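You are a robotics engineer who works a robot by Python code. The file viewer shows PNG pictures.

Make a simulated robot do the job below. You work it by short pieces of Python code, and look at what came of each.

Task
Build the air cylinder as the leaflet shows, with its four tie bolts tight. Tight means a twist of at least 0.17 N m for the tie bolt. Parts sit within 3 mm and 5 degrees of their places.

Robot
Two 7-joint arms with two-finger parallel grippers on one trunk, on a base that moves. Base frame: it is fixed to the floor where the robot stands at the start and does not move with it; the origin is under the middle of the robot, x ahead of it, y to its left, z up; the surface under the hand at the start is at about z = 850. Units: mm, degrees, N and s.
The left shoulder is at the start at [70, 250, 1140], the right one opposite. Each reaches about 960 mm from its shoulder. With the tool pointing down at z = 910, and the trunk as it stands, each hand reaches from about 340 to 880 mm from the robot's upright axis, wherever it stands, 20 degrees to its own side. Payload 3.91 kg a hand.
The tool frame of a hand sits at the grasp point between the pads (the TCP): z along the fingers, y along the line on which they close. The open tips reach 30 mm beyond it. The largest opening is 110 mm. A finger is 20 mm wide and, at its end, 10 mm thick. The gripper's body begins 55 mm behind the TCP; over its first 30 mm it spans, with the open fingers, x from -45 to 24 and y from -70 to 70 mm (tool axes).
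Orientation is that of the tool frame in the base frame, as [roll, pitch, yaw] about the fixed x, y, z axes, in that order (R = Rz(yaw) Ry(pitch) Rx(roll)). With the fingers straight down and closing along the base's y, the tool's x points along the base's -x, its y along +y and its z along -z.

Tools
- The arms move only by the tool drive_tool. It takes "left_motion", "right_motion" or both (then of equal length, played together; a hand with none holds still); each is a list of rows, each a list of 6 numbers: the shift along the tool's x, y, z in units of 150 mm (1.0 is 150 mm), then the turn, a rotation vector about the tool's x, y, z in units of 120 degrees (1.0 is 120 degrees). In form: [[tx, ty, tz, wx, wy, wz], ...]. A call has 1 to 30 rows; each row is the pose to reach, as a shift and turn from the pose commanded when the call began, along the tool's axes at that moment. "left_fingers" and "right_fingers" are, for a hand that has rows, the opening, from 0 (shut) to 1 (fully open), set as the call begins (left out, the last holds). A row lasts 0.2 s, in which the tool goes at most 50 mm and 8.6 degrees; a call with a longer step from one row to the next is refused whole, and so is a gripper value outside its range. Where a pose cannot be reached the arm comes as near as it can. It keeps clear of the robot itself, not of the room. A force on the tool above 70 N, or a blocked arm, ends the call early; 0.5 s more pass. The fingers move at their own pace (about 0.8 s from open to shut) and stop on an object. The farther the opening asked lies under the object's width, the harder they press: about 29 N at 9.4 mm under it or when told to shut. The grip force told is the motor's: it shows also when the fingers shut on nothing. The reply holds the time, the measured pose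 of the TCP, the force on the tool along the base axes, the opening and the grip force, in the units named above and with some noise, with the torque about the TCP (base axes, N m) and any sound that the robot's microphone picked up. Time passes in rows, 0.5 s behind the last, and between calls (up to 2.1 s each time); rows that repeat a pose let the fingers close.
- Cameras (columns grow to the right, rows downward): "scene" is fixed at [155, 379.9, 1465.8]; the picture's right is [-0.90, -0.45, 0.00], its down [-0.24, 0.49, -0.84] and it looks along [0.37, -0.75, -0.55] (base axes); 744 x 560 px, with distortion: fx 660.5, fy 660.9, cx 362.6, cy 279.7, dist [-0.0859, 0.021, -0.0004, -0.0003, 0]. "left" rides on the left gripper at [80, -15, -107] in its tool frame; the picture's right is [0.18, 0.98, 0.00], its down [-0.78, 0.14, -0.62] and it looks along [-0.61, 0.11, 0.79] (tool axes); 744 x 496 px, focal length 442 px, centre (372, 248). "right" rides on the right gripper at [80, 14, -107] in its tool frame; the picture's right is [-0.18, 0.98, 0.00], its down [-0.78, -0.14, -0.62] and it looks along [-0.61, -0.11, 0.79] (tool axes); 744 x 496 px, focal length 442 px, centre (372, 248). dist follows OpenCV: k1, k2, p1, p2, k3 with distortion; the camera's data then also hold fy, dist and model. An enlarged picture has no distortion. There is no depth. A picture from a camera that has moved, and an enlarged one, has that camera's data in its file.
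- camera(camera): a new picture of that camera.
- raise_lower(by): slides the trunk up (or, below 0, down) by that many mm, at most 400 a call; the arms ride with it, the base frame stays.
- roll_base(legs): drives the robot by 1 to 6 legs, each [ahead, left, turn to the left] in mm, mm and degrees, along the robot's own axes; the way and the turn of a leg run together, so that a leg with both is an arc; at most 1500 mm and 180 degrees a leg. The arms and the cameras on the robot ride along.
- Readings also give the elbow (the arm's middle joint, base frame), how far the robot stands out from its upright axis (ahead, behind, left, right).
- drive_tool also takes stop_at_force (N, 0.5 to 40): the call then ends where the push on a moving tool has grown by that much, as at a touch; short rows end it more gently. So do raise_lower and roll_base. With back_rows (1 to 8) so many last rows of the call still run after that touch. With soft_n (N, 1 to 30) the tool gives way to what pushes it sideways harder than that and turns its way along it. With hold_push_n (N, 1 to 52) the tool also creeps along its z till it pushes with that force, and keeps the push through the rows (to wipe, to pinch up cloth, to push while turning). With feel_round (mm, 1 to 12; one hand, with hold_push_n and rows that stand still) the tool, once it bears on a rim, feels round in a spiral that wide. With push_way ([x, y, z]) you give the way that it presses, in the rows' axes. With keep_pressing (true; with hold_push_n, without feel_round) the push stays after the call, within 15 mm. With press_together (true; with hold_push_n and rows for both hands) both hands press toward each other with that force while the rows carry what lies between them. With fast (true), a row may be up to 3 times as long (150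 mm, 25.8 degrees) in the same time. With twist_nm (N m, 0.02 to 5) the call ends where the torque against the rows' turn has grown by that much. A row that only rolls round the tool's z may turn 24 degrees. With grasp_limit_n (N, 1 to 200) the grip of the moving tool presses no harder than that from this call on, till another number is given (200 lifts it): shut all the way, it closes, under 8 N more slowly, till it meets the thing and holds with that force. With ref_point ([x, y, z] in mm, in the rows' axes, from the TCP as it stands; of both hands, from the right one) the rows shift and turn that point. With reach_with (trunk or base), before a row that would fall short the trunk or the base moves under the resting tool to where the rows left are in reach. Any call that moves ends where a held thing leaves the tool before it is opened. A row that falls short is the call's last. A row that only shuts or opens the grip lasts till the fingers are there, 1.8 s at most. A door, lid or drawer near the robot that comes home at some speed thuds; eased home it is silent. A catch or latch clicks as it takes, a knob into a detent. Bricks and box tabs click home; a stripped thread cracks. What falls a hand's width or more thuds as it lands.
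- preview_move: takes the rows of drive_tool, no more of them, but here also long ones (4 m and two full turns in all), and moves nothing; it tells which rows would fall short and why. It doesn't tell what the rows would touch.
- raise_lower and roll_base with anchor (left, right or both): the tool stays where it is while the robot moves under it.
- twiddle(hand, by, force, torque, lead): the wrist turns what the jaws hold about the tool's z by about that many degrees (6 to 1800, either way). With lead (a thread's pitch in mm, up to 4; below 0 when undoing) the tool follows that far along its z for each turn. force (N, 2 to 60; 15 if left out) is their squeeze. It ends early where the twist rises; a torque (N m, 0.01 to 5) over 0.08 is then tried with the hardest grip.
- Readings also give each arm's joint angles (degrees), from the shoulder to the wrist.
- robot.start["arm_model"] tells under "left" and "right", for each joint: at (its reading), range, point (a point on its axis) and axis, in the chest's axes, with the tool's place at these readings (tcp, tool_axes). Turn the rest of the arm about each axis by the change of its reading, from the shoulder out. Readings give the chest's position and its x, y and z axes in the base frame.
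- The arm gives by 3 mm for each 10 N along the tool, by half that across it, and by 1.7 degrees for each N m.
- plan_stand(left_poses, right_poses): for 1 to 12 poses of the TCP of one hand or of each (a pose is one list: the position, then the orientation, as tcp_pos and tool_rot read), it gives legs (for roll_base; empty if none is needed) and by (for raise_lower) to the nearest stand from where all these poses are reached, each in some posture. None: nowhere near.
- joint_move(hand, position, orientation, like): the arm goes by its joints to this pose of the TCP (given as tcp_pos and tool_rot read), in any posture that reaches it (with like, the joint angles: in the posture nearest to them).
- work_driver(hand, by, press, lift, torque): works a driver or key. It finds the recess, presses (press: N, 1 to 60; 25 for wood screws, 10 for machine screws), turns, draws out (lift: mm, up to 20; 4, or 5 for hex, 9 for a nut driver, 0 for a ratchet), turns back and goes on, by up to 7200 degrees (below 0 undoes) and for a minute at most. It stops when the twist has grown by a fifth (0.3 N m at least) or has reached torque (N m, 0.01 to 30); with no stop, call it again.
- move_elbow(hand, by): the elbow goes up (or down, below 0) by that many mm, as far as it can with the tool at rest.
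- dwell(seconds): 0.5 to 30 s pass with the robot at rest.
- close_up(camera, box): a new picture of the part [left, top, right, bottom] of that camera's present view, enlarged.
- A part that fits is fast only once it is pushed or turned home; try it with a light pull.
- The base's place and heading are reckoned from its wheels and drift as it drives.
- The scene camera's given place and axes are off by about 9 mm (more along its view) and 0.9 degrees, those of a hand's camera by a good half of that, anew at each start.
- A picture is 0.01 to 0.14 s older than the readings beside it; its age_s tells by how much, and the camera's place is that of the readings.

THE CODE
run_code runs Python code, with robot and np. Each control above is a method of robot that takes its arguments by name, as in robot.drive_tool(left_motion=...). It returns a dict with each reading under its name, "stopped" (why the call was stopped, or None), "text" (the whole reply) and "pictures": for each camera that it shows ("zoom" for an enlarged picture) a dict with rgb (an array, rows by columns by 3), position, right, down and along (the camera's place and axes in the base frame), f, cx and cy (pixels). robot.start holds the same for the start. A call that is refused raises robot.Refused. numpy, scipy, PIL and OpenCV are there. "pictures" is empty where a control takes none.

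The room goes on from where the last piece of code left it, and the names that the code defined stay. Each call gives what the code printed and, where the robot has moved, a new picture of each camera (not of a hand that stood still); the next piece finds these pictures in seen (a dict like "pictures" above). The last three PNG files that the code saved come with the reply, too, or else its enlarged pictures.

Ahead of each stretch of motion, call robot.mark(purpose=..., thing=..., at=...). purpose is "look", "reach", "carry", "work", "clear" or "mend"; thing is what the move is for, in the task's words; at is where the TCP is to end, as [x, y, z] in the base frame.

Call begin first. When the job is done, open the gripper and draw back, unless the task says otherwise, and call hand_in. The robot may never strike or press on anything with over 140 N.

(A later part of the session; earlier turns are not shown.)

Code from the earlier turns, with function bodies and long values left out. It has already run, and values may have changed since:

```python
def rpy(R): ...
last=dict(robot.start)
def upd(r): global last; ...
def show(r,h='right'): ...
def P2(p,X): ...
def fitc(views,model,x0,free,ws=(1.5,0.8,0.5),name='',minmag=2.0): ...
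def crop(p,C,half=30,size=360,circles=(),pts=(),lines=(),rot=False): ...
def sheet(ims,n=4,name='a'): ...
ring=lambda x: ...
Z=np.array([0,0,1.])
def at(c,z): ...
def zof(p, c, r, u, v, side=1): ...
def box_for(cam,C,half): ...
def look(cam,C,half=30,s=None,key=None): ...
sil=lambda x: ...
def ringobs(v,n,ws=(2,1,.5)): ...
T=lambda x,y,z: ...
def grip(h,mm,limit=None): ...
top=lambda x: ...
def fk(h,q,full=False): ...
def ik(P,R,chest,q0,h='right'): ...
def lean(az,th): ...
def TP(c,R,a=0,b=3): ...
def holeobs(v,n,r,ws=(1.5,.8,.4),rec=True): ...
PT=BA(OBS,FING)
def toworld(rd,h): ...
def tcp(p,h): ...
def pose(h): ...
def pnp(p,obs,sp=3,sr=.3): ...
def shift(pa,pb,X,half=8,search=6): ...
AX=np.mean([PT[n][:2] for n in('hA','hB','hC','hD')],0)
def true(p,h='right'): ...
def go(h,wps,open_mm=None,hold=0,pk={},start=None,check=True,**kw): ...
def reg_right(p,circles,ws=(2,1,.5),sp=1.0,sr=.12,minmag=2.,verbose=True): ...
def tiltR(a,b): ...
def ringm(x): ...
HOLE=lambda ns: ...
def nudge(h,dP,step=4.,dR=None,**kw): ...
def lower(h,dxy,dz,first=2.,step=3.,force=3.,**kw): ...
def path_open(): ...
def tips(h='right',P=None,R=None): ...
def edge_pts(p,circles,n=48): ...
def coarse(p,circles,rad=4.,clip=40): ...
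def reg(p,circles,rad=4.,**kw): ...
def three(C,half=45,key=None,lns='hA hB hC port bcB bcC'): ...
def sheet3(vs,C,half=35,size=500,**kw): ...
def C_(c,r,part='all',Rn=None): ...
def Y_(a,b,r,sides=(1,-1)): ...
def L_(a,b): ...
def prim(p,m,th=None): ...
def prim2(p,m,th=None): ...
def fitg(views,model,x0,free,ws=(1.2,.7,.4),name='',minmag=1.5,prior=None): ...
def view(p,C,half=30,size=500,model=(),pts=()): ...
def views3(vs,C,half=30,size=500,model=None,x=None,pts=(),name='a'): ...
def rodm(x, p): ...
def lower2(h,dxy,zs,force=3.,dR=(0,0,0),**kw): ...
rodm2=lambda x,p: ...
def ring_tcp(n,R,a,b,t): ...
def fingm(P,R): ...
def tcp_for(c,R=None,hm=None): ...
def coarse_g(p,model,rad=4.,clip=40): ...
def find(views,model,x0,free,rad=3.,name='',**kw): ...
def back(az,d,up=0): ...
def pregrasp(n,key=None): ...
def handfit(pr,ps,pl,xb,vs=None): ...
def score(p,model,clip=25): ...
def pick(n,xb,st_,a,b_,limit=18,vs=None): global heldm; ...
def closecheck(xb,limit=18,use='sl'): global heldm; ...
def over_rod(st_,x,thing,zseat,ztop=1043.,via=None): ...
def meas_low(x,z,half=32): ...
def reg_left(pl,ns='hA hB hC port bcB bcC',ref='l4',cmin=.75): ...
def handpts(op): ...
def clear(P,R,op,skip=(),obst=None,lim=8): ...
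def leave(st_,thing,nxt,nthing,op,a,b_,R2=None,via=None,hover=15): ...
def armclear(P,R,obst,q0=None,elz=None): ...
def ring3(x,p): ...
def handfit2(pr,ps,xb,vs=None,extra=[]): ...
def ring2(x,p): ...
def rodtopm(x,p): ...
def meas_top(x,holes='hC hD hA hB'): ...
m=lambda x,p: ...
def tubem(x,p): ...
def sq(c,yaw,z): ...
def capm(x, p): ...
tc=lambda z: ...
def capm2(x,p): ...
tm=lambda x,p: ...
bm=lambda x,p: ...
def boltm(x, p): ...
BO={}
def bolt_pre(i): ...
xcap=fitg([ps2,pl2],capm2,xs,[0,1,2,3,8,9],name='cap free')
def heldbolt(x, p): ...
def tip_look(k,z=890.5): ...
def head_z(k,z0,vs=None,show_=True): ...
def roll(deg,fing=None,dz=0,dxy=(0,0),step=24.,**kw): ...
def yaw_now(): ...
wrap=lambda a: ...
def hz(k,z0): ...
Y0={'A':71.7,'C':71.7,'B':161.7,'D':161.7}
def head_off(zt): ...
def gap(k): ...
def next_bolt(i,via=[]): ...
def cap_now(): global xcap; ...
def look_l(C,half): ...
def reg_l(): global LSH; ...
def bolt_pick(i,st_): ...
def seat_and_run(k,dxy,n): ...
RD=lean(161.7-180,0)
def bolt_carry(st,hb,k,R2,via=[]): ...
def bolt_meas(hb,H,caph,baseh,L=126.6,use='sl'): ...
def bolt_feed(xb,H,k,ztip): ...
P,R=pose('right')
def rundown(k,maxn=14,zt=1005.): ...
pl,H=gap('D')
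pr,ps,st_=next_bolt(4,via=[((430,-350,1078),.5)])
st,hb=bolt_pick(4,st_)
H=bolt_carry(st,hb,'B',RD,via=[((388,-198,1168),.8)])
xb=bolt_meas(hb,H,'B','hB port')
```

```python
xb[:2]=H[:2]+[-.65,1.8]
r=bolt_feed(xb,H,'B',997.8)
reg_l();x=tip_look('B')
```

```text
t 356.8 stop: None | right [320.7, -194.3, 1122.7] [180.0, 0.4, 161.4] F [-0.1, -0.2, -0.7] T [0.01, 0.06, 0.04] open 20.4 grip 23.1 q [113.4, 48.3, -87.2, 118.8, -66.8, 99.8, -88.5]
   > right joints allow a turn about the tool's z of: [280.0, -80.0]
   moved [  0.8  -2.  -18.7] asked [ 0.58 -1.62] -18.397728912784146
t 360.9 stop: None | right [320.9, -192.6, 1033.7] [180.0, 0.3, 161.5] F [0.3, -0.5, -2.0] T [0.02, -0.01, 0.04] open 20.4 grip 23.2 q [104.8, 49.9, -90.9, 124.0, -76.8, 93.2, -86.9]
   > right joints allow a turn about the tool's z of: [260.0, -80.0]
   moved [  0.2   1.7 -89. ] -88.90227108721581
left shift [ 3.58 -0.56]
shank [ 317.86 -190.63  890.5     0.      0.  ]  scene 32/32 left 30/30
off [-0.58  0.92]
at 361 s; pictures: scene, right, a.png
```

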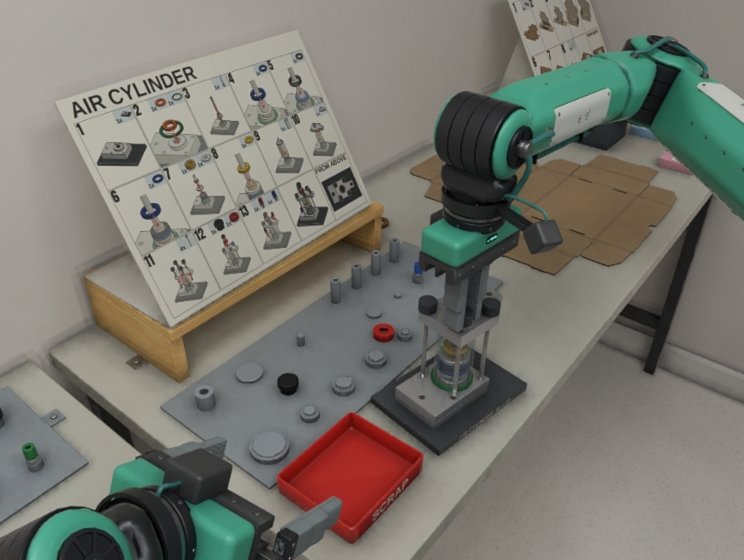

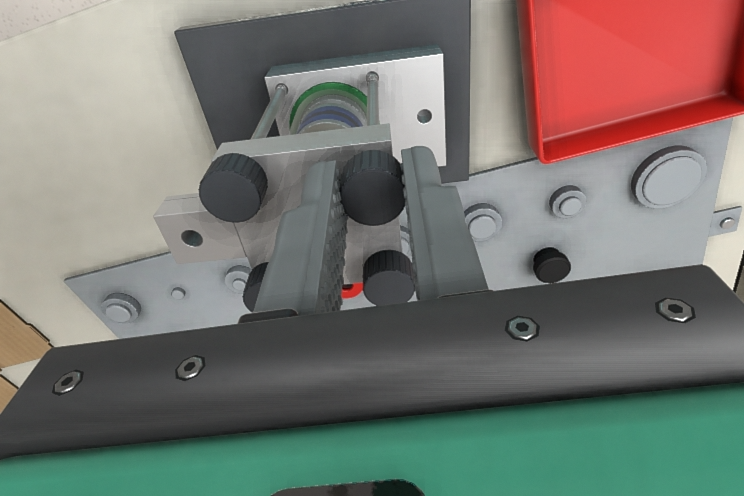

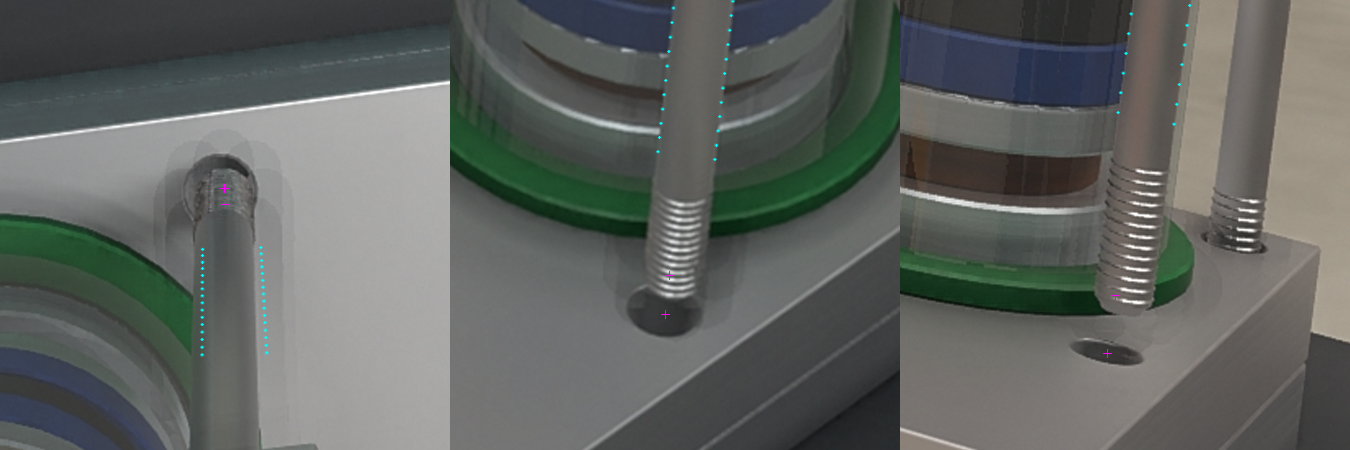

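```python
r=lower2('right',(.7,-.3),[1.5,3,4.5,6,7.5,9,10.5,12],force=3)
zh=(pose('right')[0]+pose('right')[1]@hb)[2];print('head top by hand',zh)
assert zh<1008.3
robot.mark(purpose='work',thing='tie bolt',at=list(pose('right')[0]))
roll(0,fing=28.5)
r=rundown('B',14)
pl,H=gap('B');ps=look('scene',H,30);views3((ps,pl),H+[0,0,4],25,400,pts=[H])
```

```text
t 363.1 stop: stopped in row 8 (right hand): the force on the tool changed by as much as was asked; the commanded pose now lies on the row's line, as far along as the tool got | right [321.2, -192.0, 1023.8] [180.0, 0.3, 161.5] F [-0.6, 0.9, -0.9] T [0.05, 0.05, -0.01] open 20.6 grip 22.8 q [103.7, 50.0, -91.3, 124.2, -78.0, 92.6, -87.0]
   > right joints allow a turn about the tool's z of: [260.0, -80.0]
   > stopped in row 8 (right hand): the force on the tool changed by as much as was asked; the commanded pose now lies on the row's line, as far along as the tool got
   moved [ 0.3  0.6 -9.9] asked (0.7, -0.3) -12
head top by hand 1005.6256323486165
t 363.6 [320.0, -192.5, 1024.6] [180.0, 0.2, 161.5] F [-0.3, -0.1, -0.4] Tz 0.0 op 28.5 g 0.1 []
stroke 0 head off [0.55 1.22]
t 365.9 [321.8, -193.2, 1022.7] [179.9, -0.1, 65.3] F [-1.6, -2.9, 0.2] Tz 0.03 op 21.1 g 7.1 []
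t 367.9 [321.9, -192.5, 1023.8] [179.9, 0.2, 161.9] F [-0.2, -0.5, 0.1] Tz 0.01 op 28.8 g 0.1 []
stroke 1 head off [-0.38 -0.33]
t 370.0 [321.3, -192.3, 1023.2] [179.8, -0.3, 65.6] F [-0.3, -0.1, -0.3] Tz 0.0 op 21.0 g 6.6 []
t 371.9 [321.6, -192.3, 1023.6] [179.6, 0.2, 162.2] F [-0.4, 0.6, -0.3] Tz -0.02 op 29.0 g 0.1 []
stroke 2 head off [-0.39  0.67]
t 374.2 [321.4, -192.1, 1023.3] [-180.0, -0.1, 65.6] F [-3.0, -0.8, 0.6] Tz 0.04 op 21.1 g 6.8 []
t 376.1 [321.3, -191.2, 1025.2] [179.9, 0.1, 162.2] F [0.1, 0.0, 0.4] Tz 0.0 op 28.9 g 0.0 []
stroke 3 head off [ 0.54 -0.92]
t 378.4 [320.4, -192.2, 1024.4] [179.9, -0.1, 65.9] F [-3.7, -1.6, -0.6] Tz 0.0 op 21.2 g 7.7 []
t 380.1 [320.7, -192.2, 1024.3] [179.9, 0.3, 162.0] F [-0.7, -0.4, 0.2] Tz -0.01 op 27.9 g 0.0 []
stroke 4 head off [0.01 0.13]
t 382.2 [320.4, -192.4, 1024.1] [179.9, -0.2, 65.7] F [-3.2, 0.0, 0.1] Tz 0.0 op 21.4 g 8.0 []
t 383.9 [322.0, -191.6, 1024.4] [179.6, 0.2, 162.1] F [0.9, -0.2, 0.1] Tz 0.01 op 28.3 g 0.1 []
stroke 5 head off [-0.45  0.39]
t 386.0 [320.1, -193.3, 1024.4] [-179.9, -0.1, 65.7] F [-4.1, -0.8, -0.9] Tz 0.02 op 21.5 g 8.4 []
t 388.2 [322.3, -192.3, 1024.1] [179.7, 0.2, 162.2] F [-0.6, -0.8, -0.9] Tz 0.01 op 28.3 g 0.0 []
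stroke 6 head off [-0.57  0.45]
t 390.3 [321.2, -192.9, 1024.6] [179.8, -0.2, 65.7] F [-3.7, -1.1, -0.1] Tz 0.01 op 20.8 g 8.7 []
t 392.0 [322.1, -193.7, 1023.9] [179.6, 0.3, 162.1] F [0.9, -0.6, 0.0] Tz 0.0 op 28.0 g 0.0 []
stroke 7 head off [-0.62  0.27]
t 394.1 [321.6, -194.0, 1023.8] [-179.9, -0.1, 65.6] F [-3.8, 0.1, 0.4] Tz -0.02 op 20.9 g 8.7 []
t 396.0 [322.2, -192.7, 1023.6] [180.0, 0.2, 162.1] F [-0.2, 0.8, -0.6] Tz 0.02 op 29.2 g 0.1 []
stroke 8 head off [-0.67  0.46]
t 398.3 [321.2, -194.4, 1024.0] [179.8, -0.5, 65.6] F [-3.7, -2.5, 0.5] Tz 0.05 op 20.8 g 7.0 []
t 400.0 [320.6, -192.2, 1023.9] [179.9, 0.3, 162.1] F [-0.1, -0.1, 0.6] Tz -0.01 op 29.0 g 0.1 []
stroke 9 head off [-0.15  0.65]
t 402.1 [320.1, -192.5, 1023.7] [180.0, -0.4, 66.1] F [-3.6, -0.9, 0.6] Tz -0.01 op 21.1 g 7.4 []
t 403.9 [320.7, -192.3, 1023.7] [179.8, 0.1, 161.9] F [-0.6, 0.3, 0.1] Tz -0.04 op 27.9 g 0.2 []
stroke 10 head off [-0.23  0.54]
t 406.0 [320.2, -192.3, 1023.8] [179.9, -0.2, 65.7] F [-4.4, 0.5, 0.8] Tz -0.04 op 20.8 g 8.5 []
t 408.7 [321.9, -193.7, 1022.8] [179.6, 0.1, 161.9] F [0.2, -0.1, -0.1] Tz -0.03 op 28.2 g 0.0 []
stroke 11 head off [-0.58  0.65]
t 410.5 [320.5, -192.2, 1023.2] [179.8, -0.3, 65.7] F [-1.2, 0.8, -0.8] Tz 0.02 op 21.4 g 8.0 []
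t 412.2 [322.0, -192.0, 1024.0] [179.6, 0.3, 161.8] F [0.8, 0.5, -0.3] Tz 0.02 op 28.2 g 0.1 []
stroke 12 head off [-0.3  -0.12]
t 414.3 [320.6, -191.9, 1022.4] [179.7, -0.2, 65.3] F [-1.6, -1.5, -0.7] Tz 0.04 op 21.1 g 7.7 []
t 416.1 [322.1, -191.9, 1024.6] [179.6, 0.0, 162.2] F [0.5, 0.7, -0.1] Tz -0.01 op 28.4 g 0.2 []
stroke 13 head off [-0.39  0.54]
t 418.2 [321.1, -193.4, 1024.6] [179.9, -0.3, 65.8] F [-3.2, 0.7, 1.4] Tz 0.04 op 20.8 g 8.5 []
at 418 s; pictures: scene, right, a.png
```

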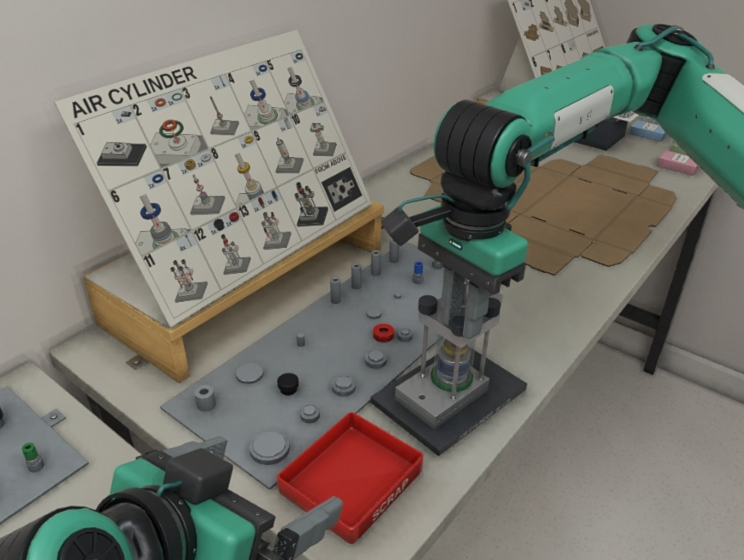

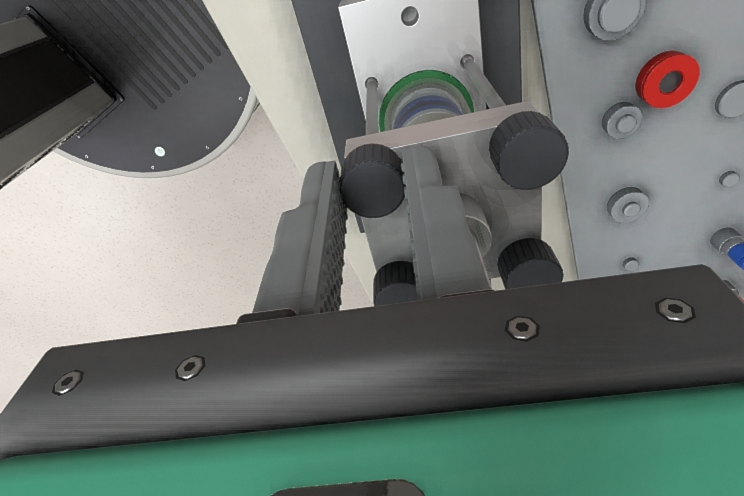

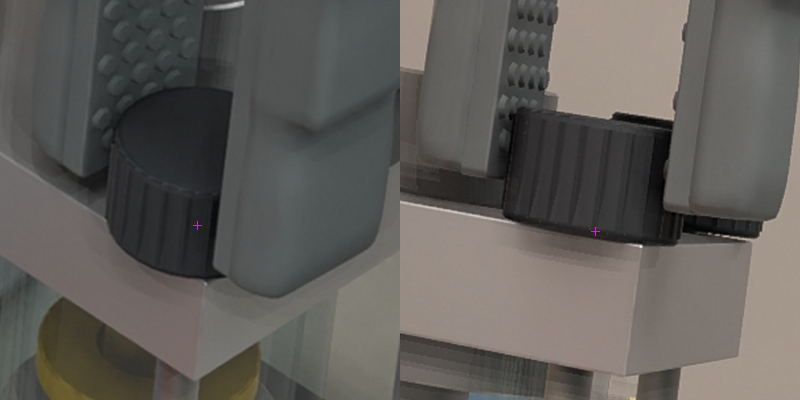

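```python
roll(wrap(yaw_now()-Y0['B']),fing=28.5,dz=-1.0,dxy=(.5,.3))
t0=last['time']
r=upd(robot.twiddle(hand='right',by=90,force=20,torque=0.22,lead=1.0));show(r);print('dt',r['time']-t0)
pl,H=gap('B');ps=look('scene',H,30);views3((ps,pl),H+[0,0,4],25,400,pts=[H])
```

```text
t 420.1 [323.4, -193.4, 1022.4] [179.8, 0.3, 162.0] F [0.2, -0.5, 0.3] Tz -0.01 op 28.0 g 0.1 []
t 426.7 stop: None | right [320.7, -193.1, 1022.7] [-179.9, -0.4, 71.9] F [0.8, 0.2, -0.5] T [0.0, 0.03, -0.01] open 32.4 grip 0.0 q [91.0, 49.5, -76.6, 124.3, -81.6, 100.8, 3.9]
   > fingers rolled: 90.0
   > strokes: 2
dt 6.599999999999966
at 427 s; pictures: scene, right, a.png
```

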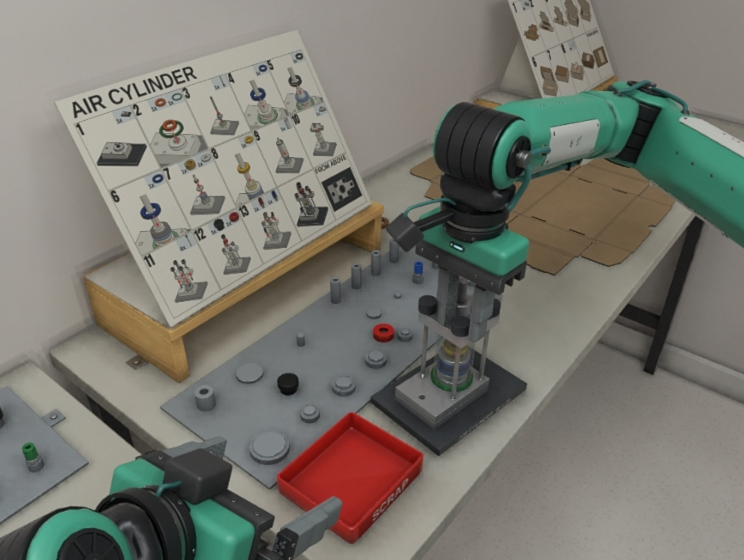

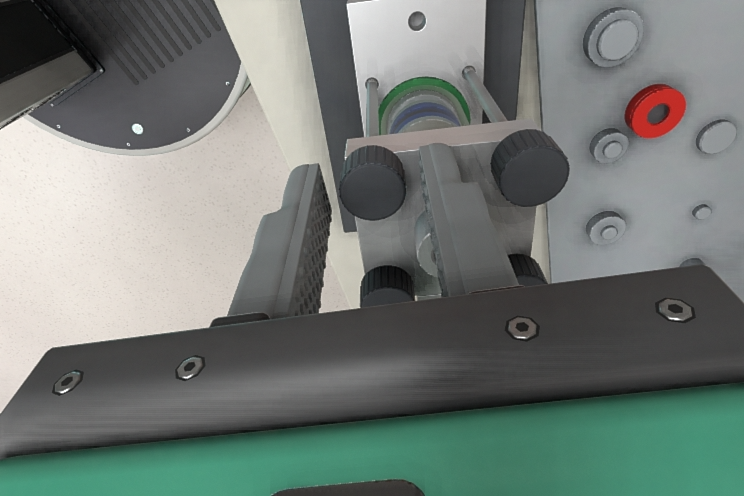

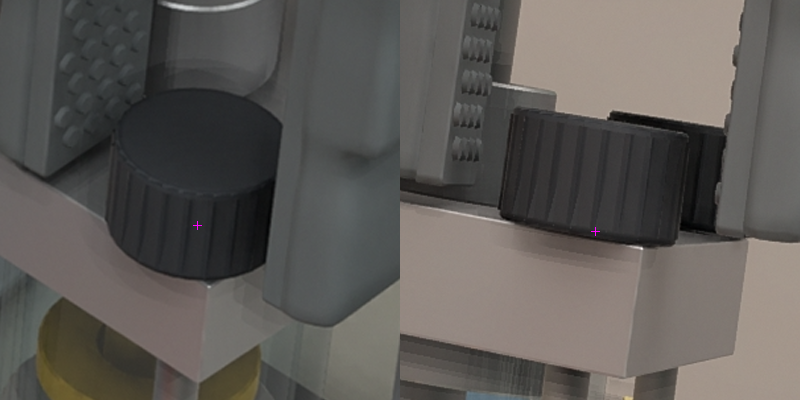

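```python
def survey(name='a'):
    global xcap
    reg_l();ps=look('scene',at(AX,990),55,s=6);pl=look_l(at(AX,990),55)
    def m(x,p):
        Rn=tiltR(x[8],x[9]);s=sq([0,0],x[3],0);T=lambda a:x[:3]+Rn@a;u,v=s['u'],s['v'];h=34;t=Z*16
        o=[L_(T(u*h+v*12),T(u*h-v*12)),L_(T(u*h+v*30-t),T(u*h-v*30-t)),L_(T(u*h+v*h-Z),T(u*h+v*h-Z*15)),L_(T(u*h-v*h-Z),T(u*h-v*h-Z*15)),L_(T(u*30-v*h-t),T(-u*30-v*h-t)),L_(T(-u*h-v*h-Z*2),T(-u*h-v*h-Z*15))]
        return o+([C_(T(-u*54.1),4.4,'all',Rn)] if p['cam']=='scene' else [])
    x=fitg([ps,pl],m,xcap,[0,1,2,3,8,9],name='cap',ws=(1.,.6,.4))
    hs={}
    hm=lambda x,p:[C_(x[:3]-Z*.2,11.1,'far' if p['cam']=='scene' else 'near')]+([Y_(x[:3]-Z*2,x[:3]-Z*12,11.1)])
    for k in 'ABCD':
        hs[k]=fitg([ps,pl],hm,at(PT['h'+k],1003.),[0,2],ws=(1.,.6,.4),name='head '+k)
    sheet([view(p,at(AX,992),52,800,m(x,p)+sum([hm(hs[k],p)[:1] for k in hs],[])) for p in(ps,pl)],2,name);return x,hs
xc_,hs=survey()
```

```text
left shift [ 3.77 -0.73]
cap [ 332.23 -226.07  989.1    68.7     3.76   54.1     4.4    34.     -0.6    -0.37   11.96   19.71]  scene 83/140 left 122/144
head A [ 366.94 -210.52 1003.88]  scene 48/62 left 33/59
head B [ 318.7  -191.55 1002.98]  scene 35/42 left 42/60
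head C [ 299.82 -240.21 1003.69]  scene 29/29 left 34/45
head D [ 348.7  -259.18 1003.81]  scene 24/33 left 34/39
at 427 s; pictures: a.png
```

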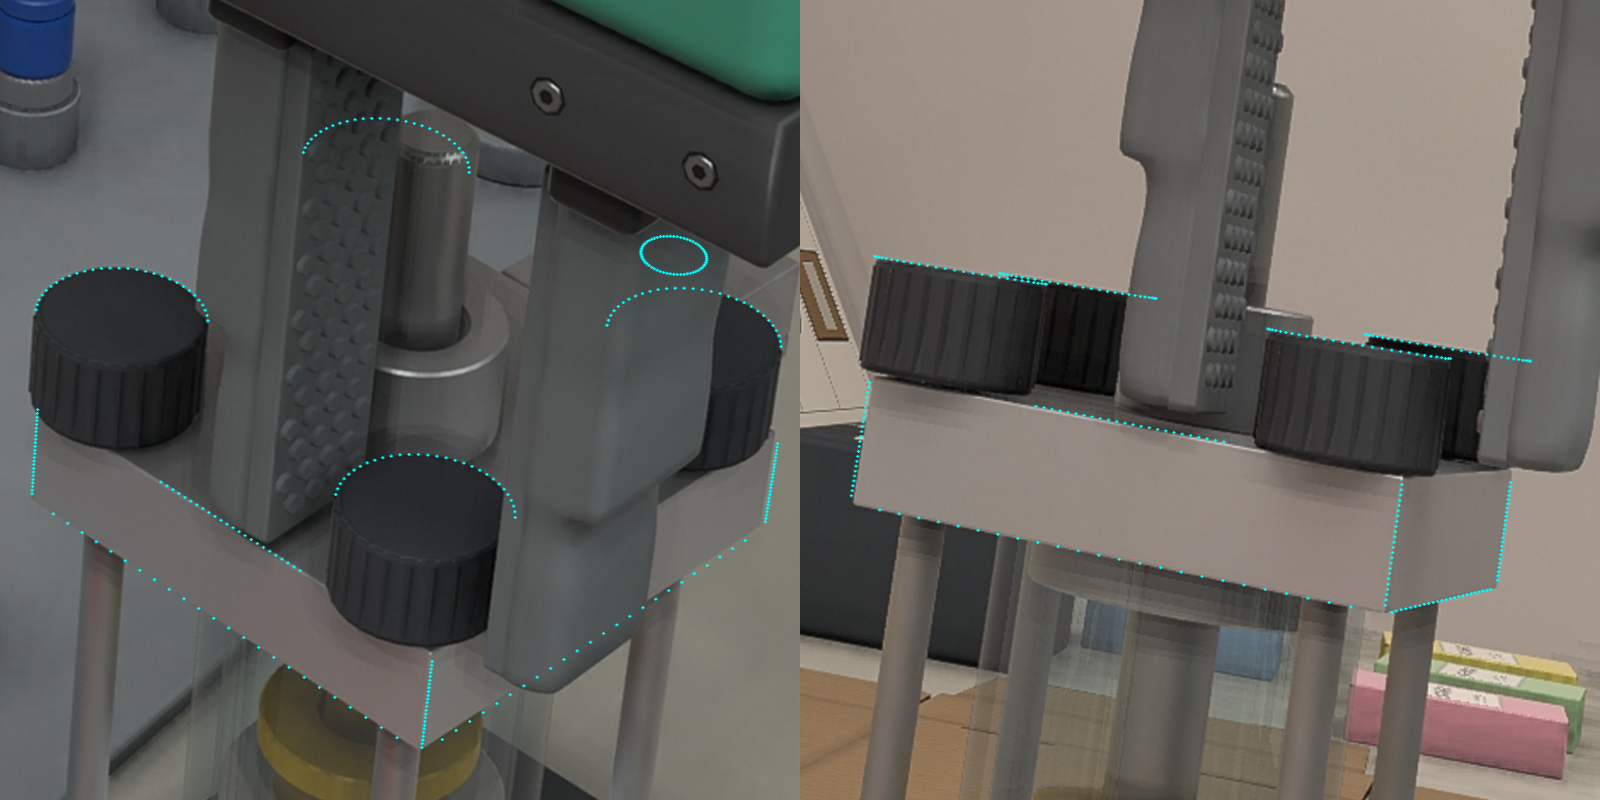

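```python
print(Y0)
print(pose('right'))
```

```text
{'A': 71.7, 'C': 71.7, 'B': 161.7, 'D': 161.7}
(array([ 318.3, -192.9, 1022.7]), array([[ 0.31,  0.95,  0.  ],
       [ 0.95, -0.31,  0.01],
       [ 0.01, -0.  , -1.  ]]))
at 427 s; pictures: none, as the robot has not moved
```

```python
from PIL import Image
r=robot.camera(camera='scene')
Image.fromarray(r['pictures']['scene']['rgb']).save('s.png')
import glob
print(sorted(glob.glob('*.png')))
```

```text
['a.png', 'b.png', 'l0.png', 'l1.png', 'leaf.png', 'q.png', 'r0.png', 's.png', 's0.png', 's1.png', 'z1.png', 'z2.png', 'z3.png', 'z4.png', 'z5.png', 'z6.png']
at 427 s; pictures: s.png
```

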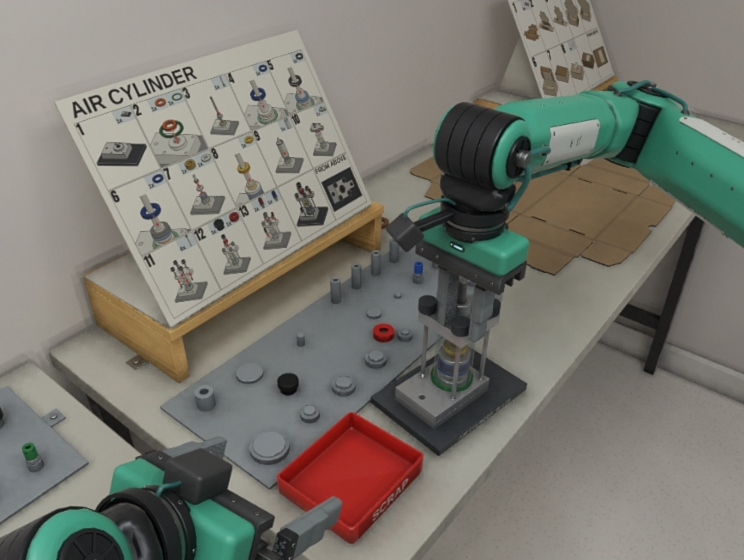

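```python
r=robot.close_up(camera='scene',box=[140,195,265,310])
Image.fromarray(r['pictures']['zoom']['rgb']).save('z1.png')
r=robot.close_up(camera='scene',box=[235,150,375,265])
Image.fromarray(r['pictures']['zoom']['rgb']).save('z2.png')
```

```text
at 427 s; pictures: z1.png, z2.png
```

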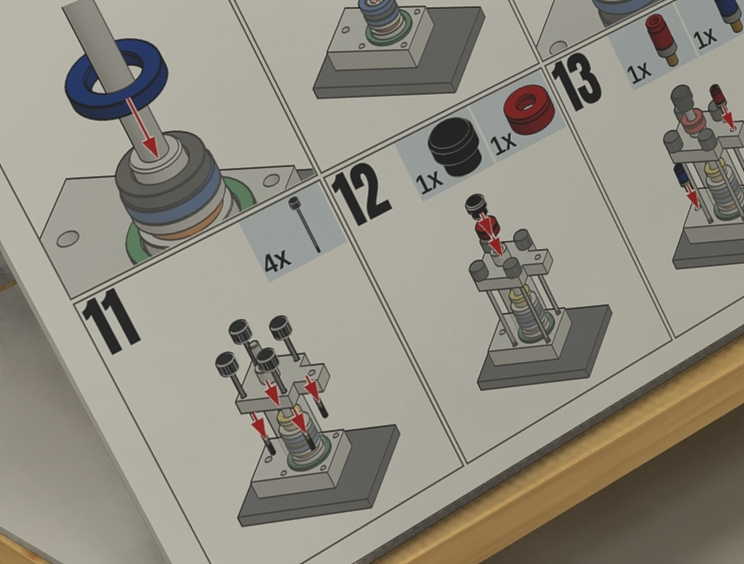

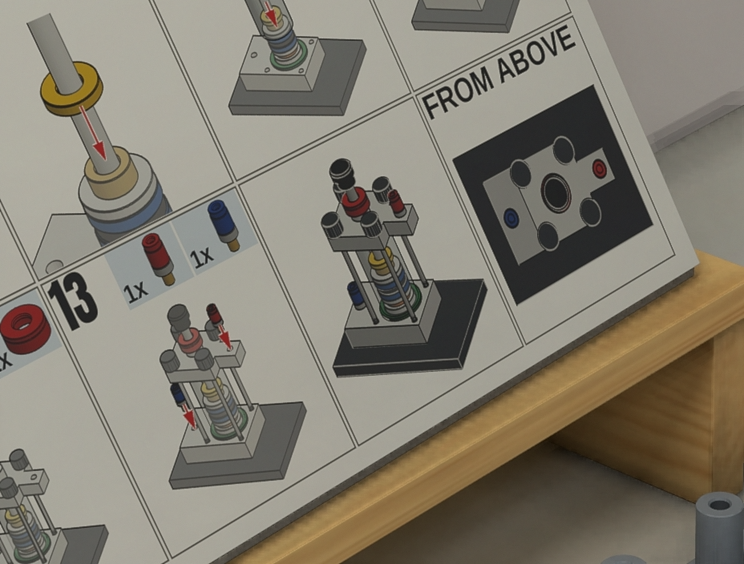

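```python
def Ryaw(y): return lean(y-180,0)
def tobolt(k,z=1023.):
    P,R=pose('right');H=np.array(PT['h'+k],float);Rn=Ryaw(Y0[k])
    robot.mark(purpose='reach',thing='tie bolt',at=[float(H[0]+2.4),float(H[1]),z])
    return go('right',[(at(P,1084),R),(at(H,1084),Rn),(at(H,1046),Rn)],open_mm=32.5,pk=dict(blend=14))
print(PT['hD'],rpy(Ryaw(161.7)))
r=tobolt('D')
d=head_off(1003.8);print('head off',d,pose('right')[0])
```

```text
[ 348.1  -259.18  884.89] [-180.     0.   161.7]
t 430.3 stop: None | right [350.8, -259.5, 1046.2] [-179.9, 0.5, 161.7] F [-1.5, 0.0, 0.4] T [-0.01, -0.03, 0.0] open 32.4 grip 0.0 q [97.7, 56.8, -80.9, 118.9, -79.3, 101.5, -98.2]
   > right joints allow a turn about the tool's z of: [270.0, -70.0]
   rows 17 moved-asked [ 0.3  -0.12  0.2 ] rot err [-0.25 -0.44 -0.  ]
head off [-0.04 -0.1 ] [ 348.4 -259.3 1046.2]
at 430 s; pictures: scene, right, 836_zoom.png
```

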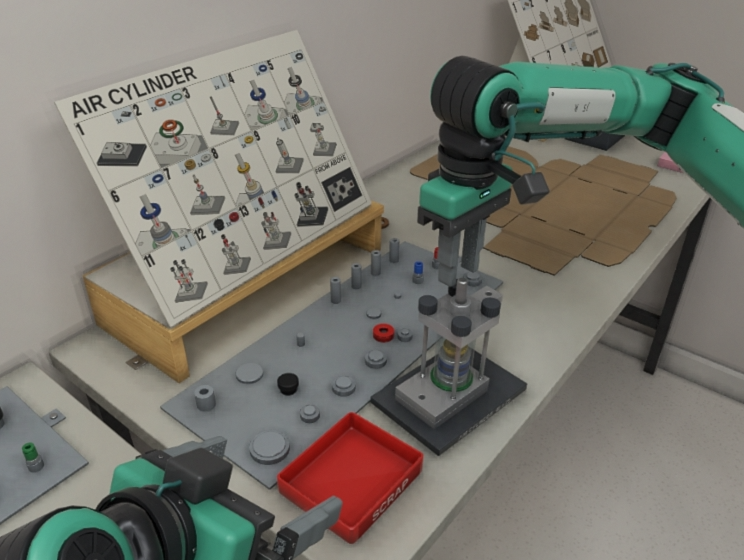

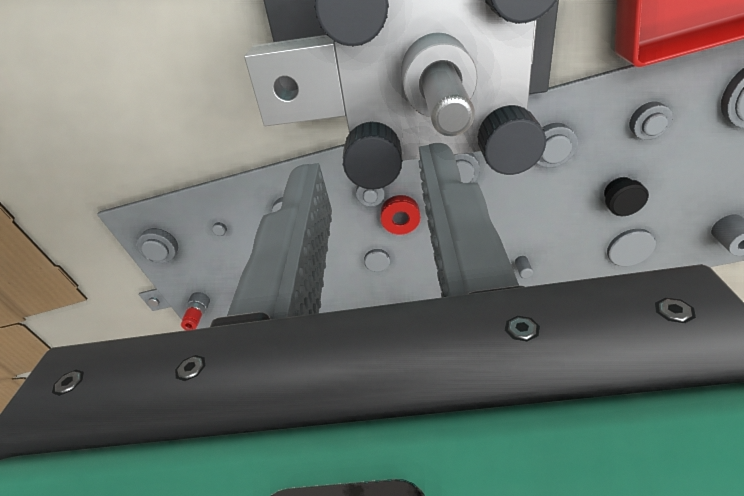

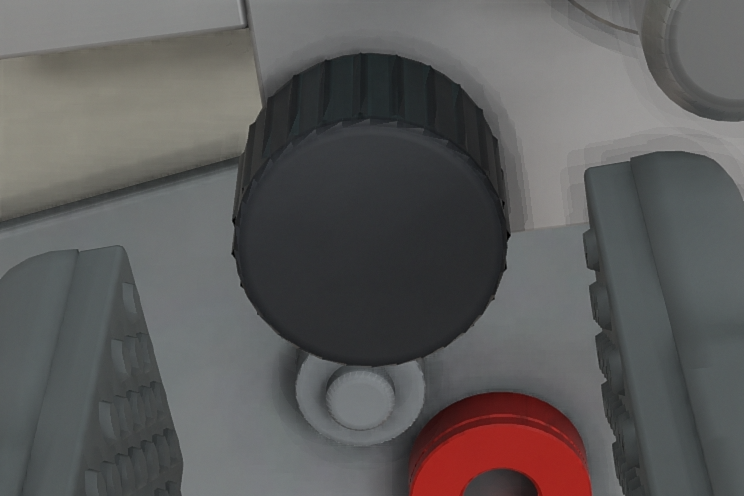

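```python
P,R=pose('right')
r=go('right',[(P+[d[0],d[1],1023-P[2]],R)],pk=dict(acc=10),stop_at_force=6.)
robot.mark(purpose='work',thing='tie bolt',at=[350.5,-259.3,1023.])
def stroke(k,zt):
    d=head_off(zt);dd=np.clip(d*.5,-1,1) if np.linalg.norm(d)>1.0 else np.zeros(2)
    print('head off',d)
    return roll(96,fing=0,dxy=dd,grasp_limit_n=9,twist_nm=.08)
r=stroke('D',1003.8)
if not r['stopped']:
    roll(wrap(yaw_now()-Y0['D']),fing=28.5)
    r=stroke('D',1003.5)
x,hs=survey()
```

```text
t 431.6 stop: None | right [350.8, -258.8, 1023.5] [180.0, 0.5, 161.7] F [0.2, 0.3, 0.0] T [0.01, 0.01, 0.03] open 32.4 grip 0.1 q [95.5, 57.4, -81.7, 120.0, -81.6, 99.6, -98.2]
   > right joints allow a turn about the tool's z of: [270.0, -70.0]
   rows 3 moved-asked [0.04 0.8  0.5 ] rot err [ 0.09 -0.03  0.  ]
head off [0.58 0.04]
t 434.2 [351.2, -259.3, 1023.2] [179.9, 0.0, 65.6] F [-1.8, 1.3, 0.2] Tz -0.02 op 21.1 g 7.3 []
t 435.9 [350.9, -260.7, 1024.2] [-179.8, 0.4, 162.1] F [0.7, -0.8, 0.8] Tz -0.01 op 29.0 g 0.1 []
head off [0.14 0.15]
t 438.1 [351.2, -259.9, 1023.3] [179.7, 0.3, 65.9] F [-1.4, -0.8, -0.8] Tz 0.0 op 20.6 g 7.3 []
left shift [ 4.51 -0.08]
cap [ 332.78 -226.41  988.78   68.77    3.76   54.1     4.4    34.      0.14   -0.28   11.96   19.71]  scene 200/203 left 73/98
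head A [ 366.95 -210.52 1003.89]  scene 51/62 left 35/60
head B [ 318.64 -191.55 1003.04]  scene 62/62 left 42/60
head C [ 299.77 -240.21 1003.79]  scene 62/62 left 42/59
head D [ 348.16 -259.18 1003.52]  scene 27/49 left 43/53
at 438 s; pictures: scene, right, a.png
```

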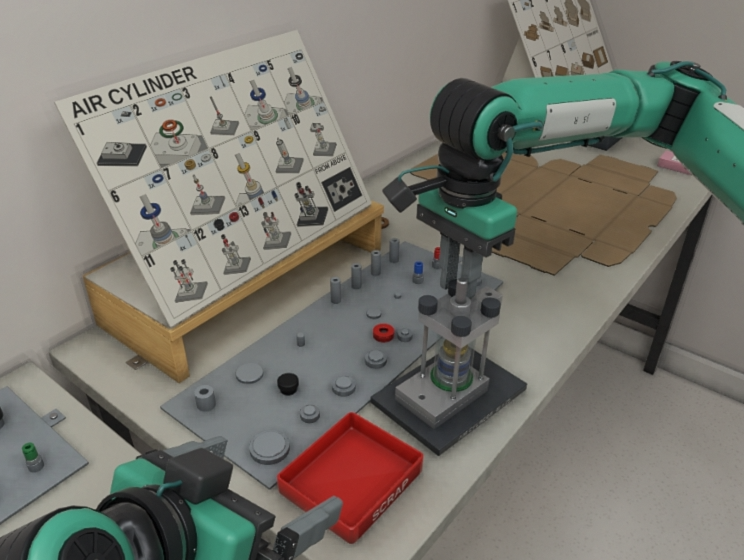

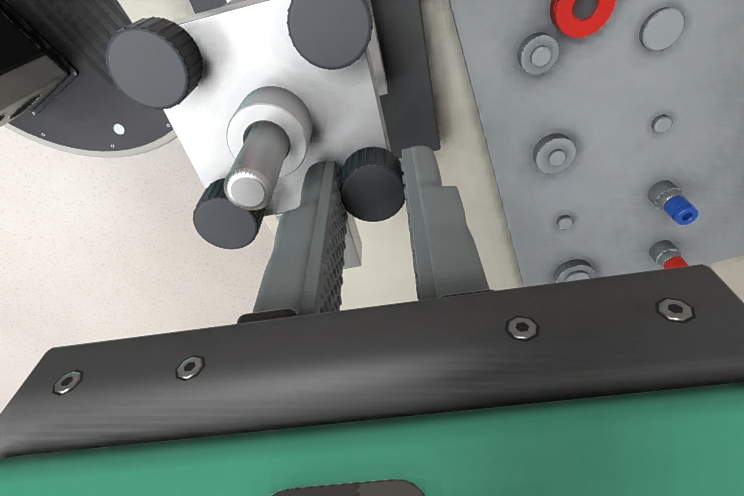

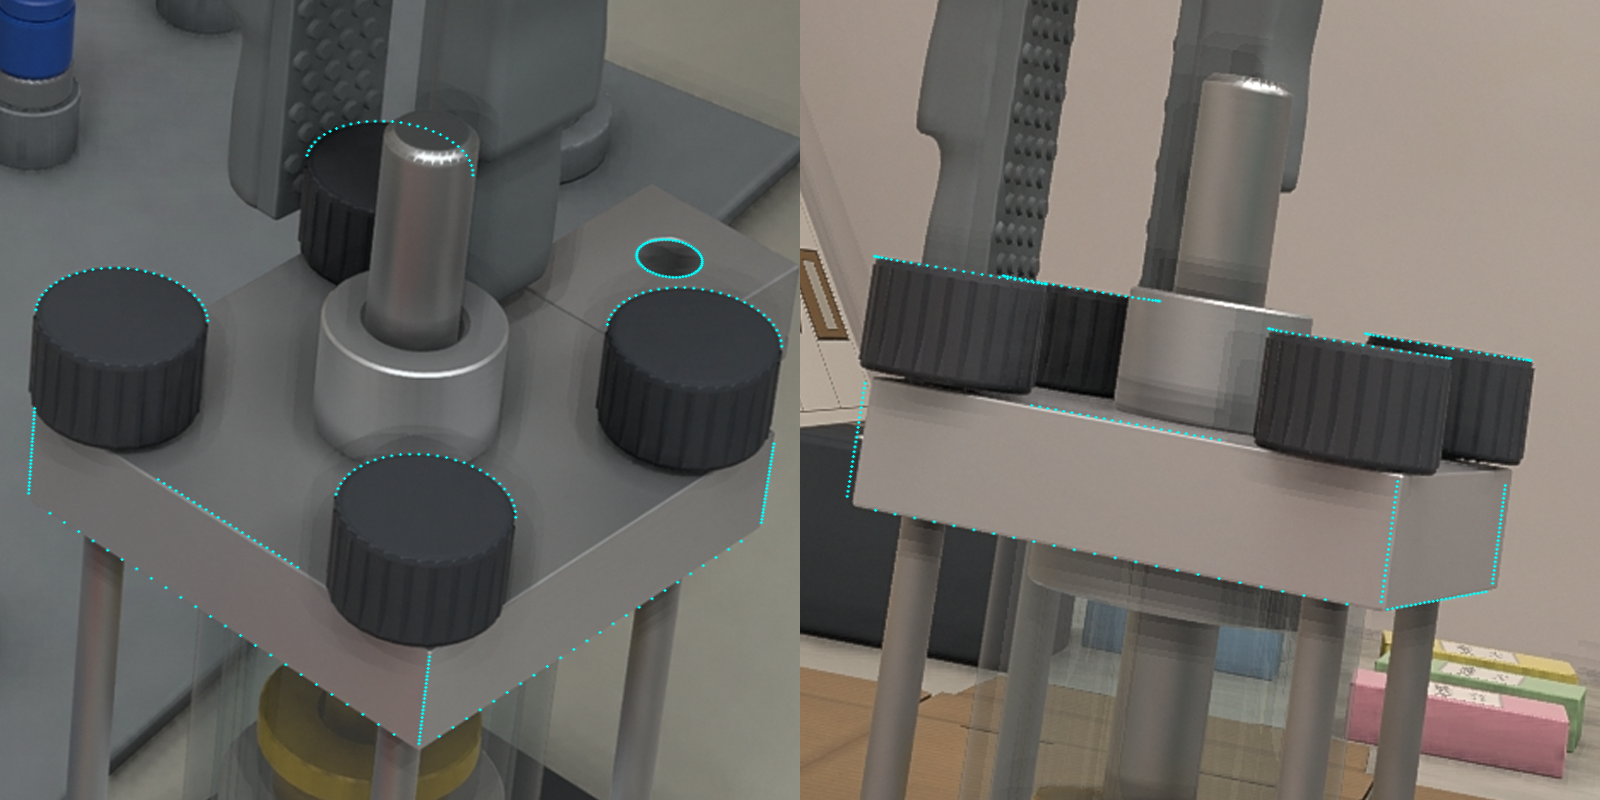

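```python
for i in range(2):
    roll(wrap(yaw_now()-Y0['D']),fing=28.5)
    r=stroke('D',1003.3-.27*i)
    if r['stopped']: break
x,hs=survey()
```

```text
t 439.9 [352.2, -259.2, 1024.3] [-179.8, 0.1, 162.0] F [0.6, -0.4, -0.3] Tz -0.01 op 28.7 g 0.1 []
head off [-1.06  0.72]
t 442.4 [350.2, -257.4, 1024.0] [179.7, 0.3, 65.7] F [-0.1, 2.1, 0.8] Tz 0.01 op 20.9 g 7.1 []
t 444.1 [349.4, -258.1, 1023.6] [-179.8, 0.3, 161.9] F [-0.3, -0.1, 0.6] Tz 0.03 op 29.1 g 0.0 []
head off [ 0.97 -0.72]
t 447.2 [349.9, -259.3, 1023.2] [-179.9, 0.4, 78.7] F [0.5, -1.8, -0.5] Tz 0.0 op 20.8 g 7.2 ['stopped in row 6 (right hand): the torque grew by the amount asked; the commanded pose is now the measured one']
left shift [ 5.29 -6.89]
cap [ 332.71 -226.62  988.68   68.32    3.76   54.1     4.4    34.      0.42   -0.15   11.96   19.71]  scene 197/204 left 78/93
head A [ 366.94 -210.52 1003.9 ]  scene 52/62 left 42/60
head B [ 318.62 -191.55 1003.08]  scene 62/62 left 46/60
head C [ 299.76 -240.21 1003.88]  scene 62/62 left 42/59
head D [ 347.66 -259.18 1003.3 ]  scene 38/47 left 29/52
at 447 s; pictures: scene, right, a.png
```

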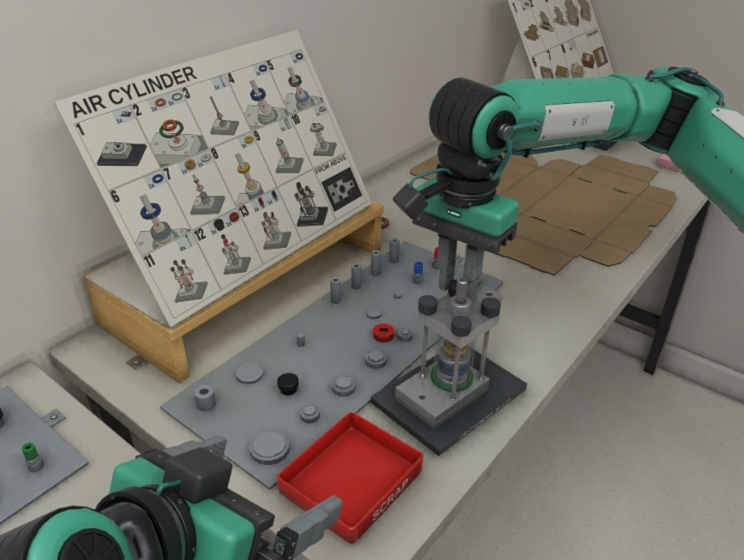

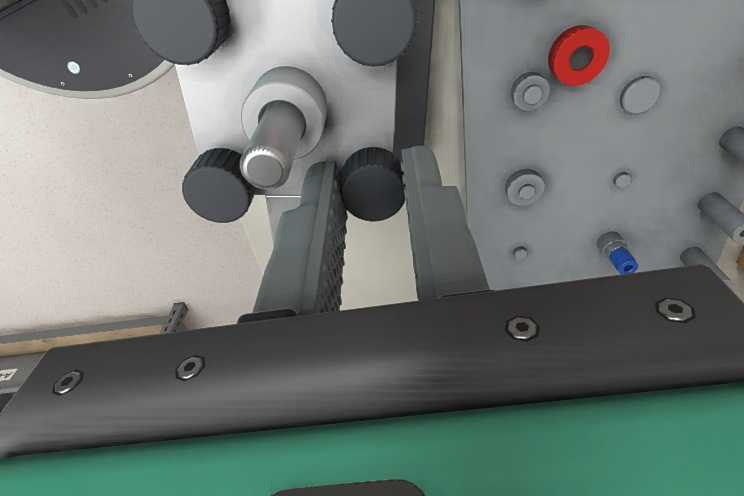

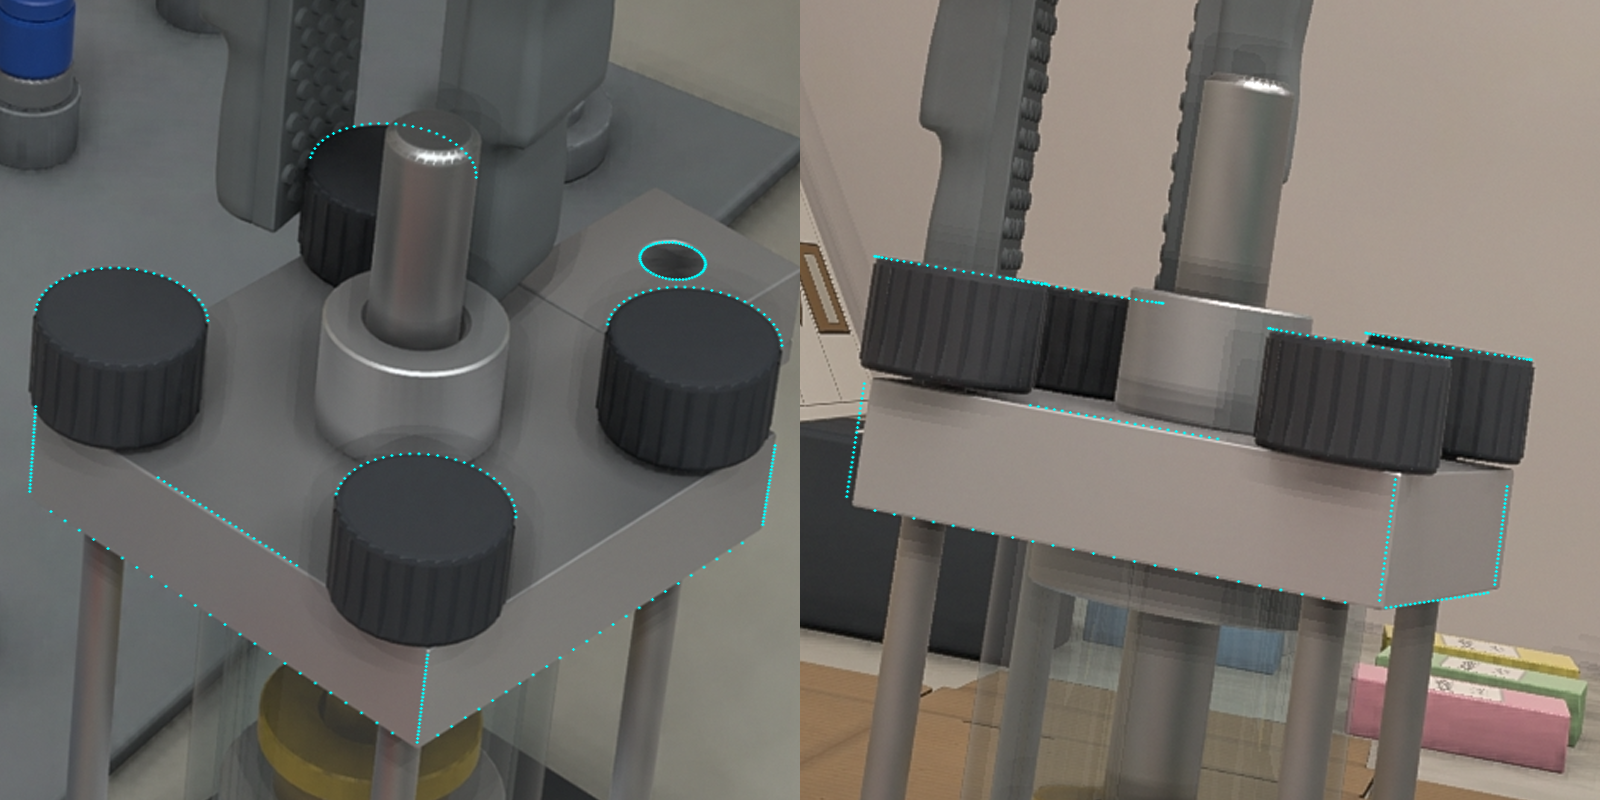

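```python
def tw(by=90,torque=.24,force=20):
    y0=yaw_now()
    r=upd(robot.twiddle(hand='right',by=by,force=force,torque=torque,lead=1))
    extra=[l for l in r['text'].split('\n') if not l.startswith(('time','left_','right_','trunk','robot x','stands','chest','right joints'))]
    print('t',r['time'],r['right_tcp_pos'],r['right_tool_rot'],'op',r['right_opening'],'yaw0',y0,extra)
    return r
roll(wrap(yaw_now()-Y0['D']),fing=28.5,grasp_limit_n=200)
print(head_off(1003.1))
r=tw()
print(r['text'])
```

```text
t 448.7 [350.8, -259.3, 1023.5] [-179.7, 0.1, 161.9] F [1.2, -0.4, 0.5] Tz 0.03 op 28.8 g 0.2 []
[-0.53 -0.66]
t 454.9 [351.2, -259.4, 1023.1] [179.9, 0.6, 71.9] op 32.8 yaw0 161.9 ['fingers rolled: 90.0', 'strokes: 2']
time: 454.9
left_tcp_pos: [385.7, 115.9, 1026.4]
left_tool_rot: [-179.9, 61.0, 85.5]
left_wrist_force: [0.7, 0.0, -0.5]
left_mean force: [0.04, 0.11, 0.02]
left_torque: [-0.02, 0.05, -0.01]
left_opening: 110.1
left_grasp_force: 0.0
left_joint angles: [57.7, 48.8, -47.3, 112.0, 116.2, -66.0, -42.8]
left_elbow: [171.3, 542.5, 979.9]
right_tcp_pos: [351.2, -259.4, 1023.1]
right_tool_rot: [179.9, 0.6, 71.9]
right_wrist_force: [0.3, -0.3, -0.5]
right_mean force: [-0.21, 0.0, -0.28]
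right_torque: [-0.01, 0.0, -0.05]
right_opening: 32.8
right_grasp_force: 0.0
right_joint angles: [97.5, 56.9, -82.7, 119.1, -80.1, 100.3, -8.5]
right_elbow: [165.5, -572.3, 1146.9]
trunk travel left (down, up): [-552.0, 388.0]
robot x, y, heading: [-137.2, -2.2, 0.1]
stands out: [598.0, 290.0, 628.0, 648.0]
chest position: [-131.9, -0.8, 1115.9]
chest axes: [[1.0, 0.0013, -0.0036], [-0.0013, 1.0, 0.0001], [0.0036, -0.0001, 1.0]]
fingers rolled: 90.0
strokes: 2
at 455 s; pictures: scene, right, 859_zoom.png
```

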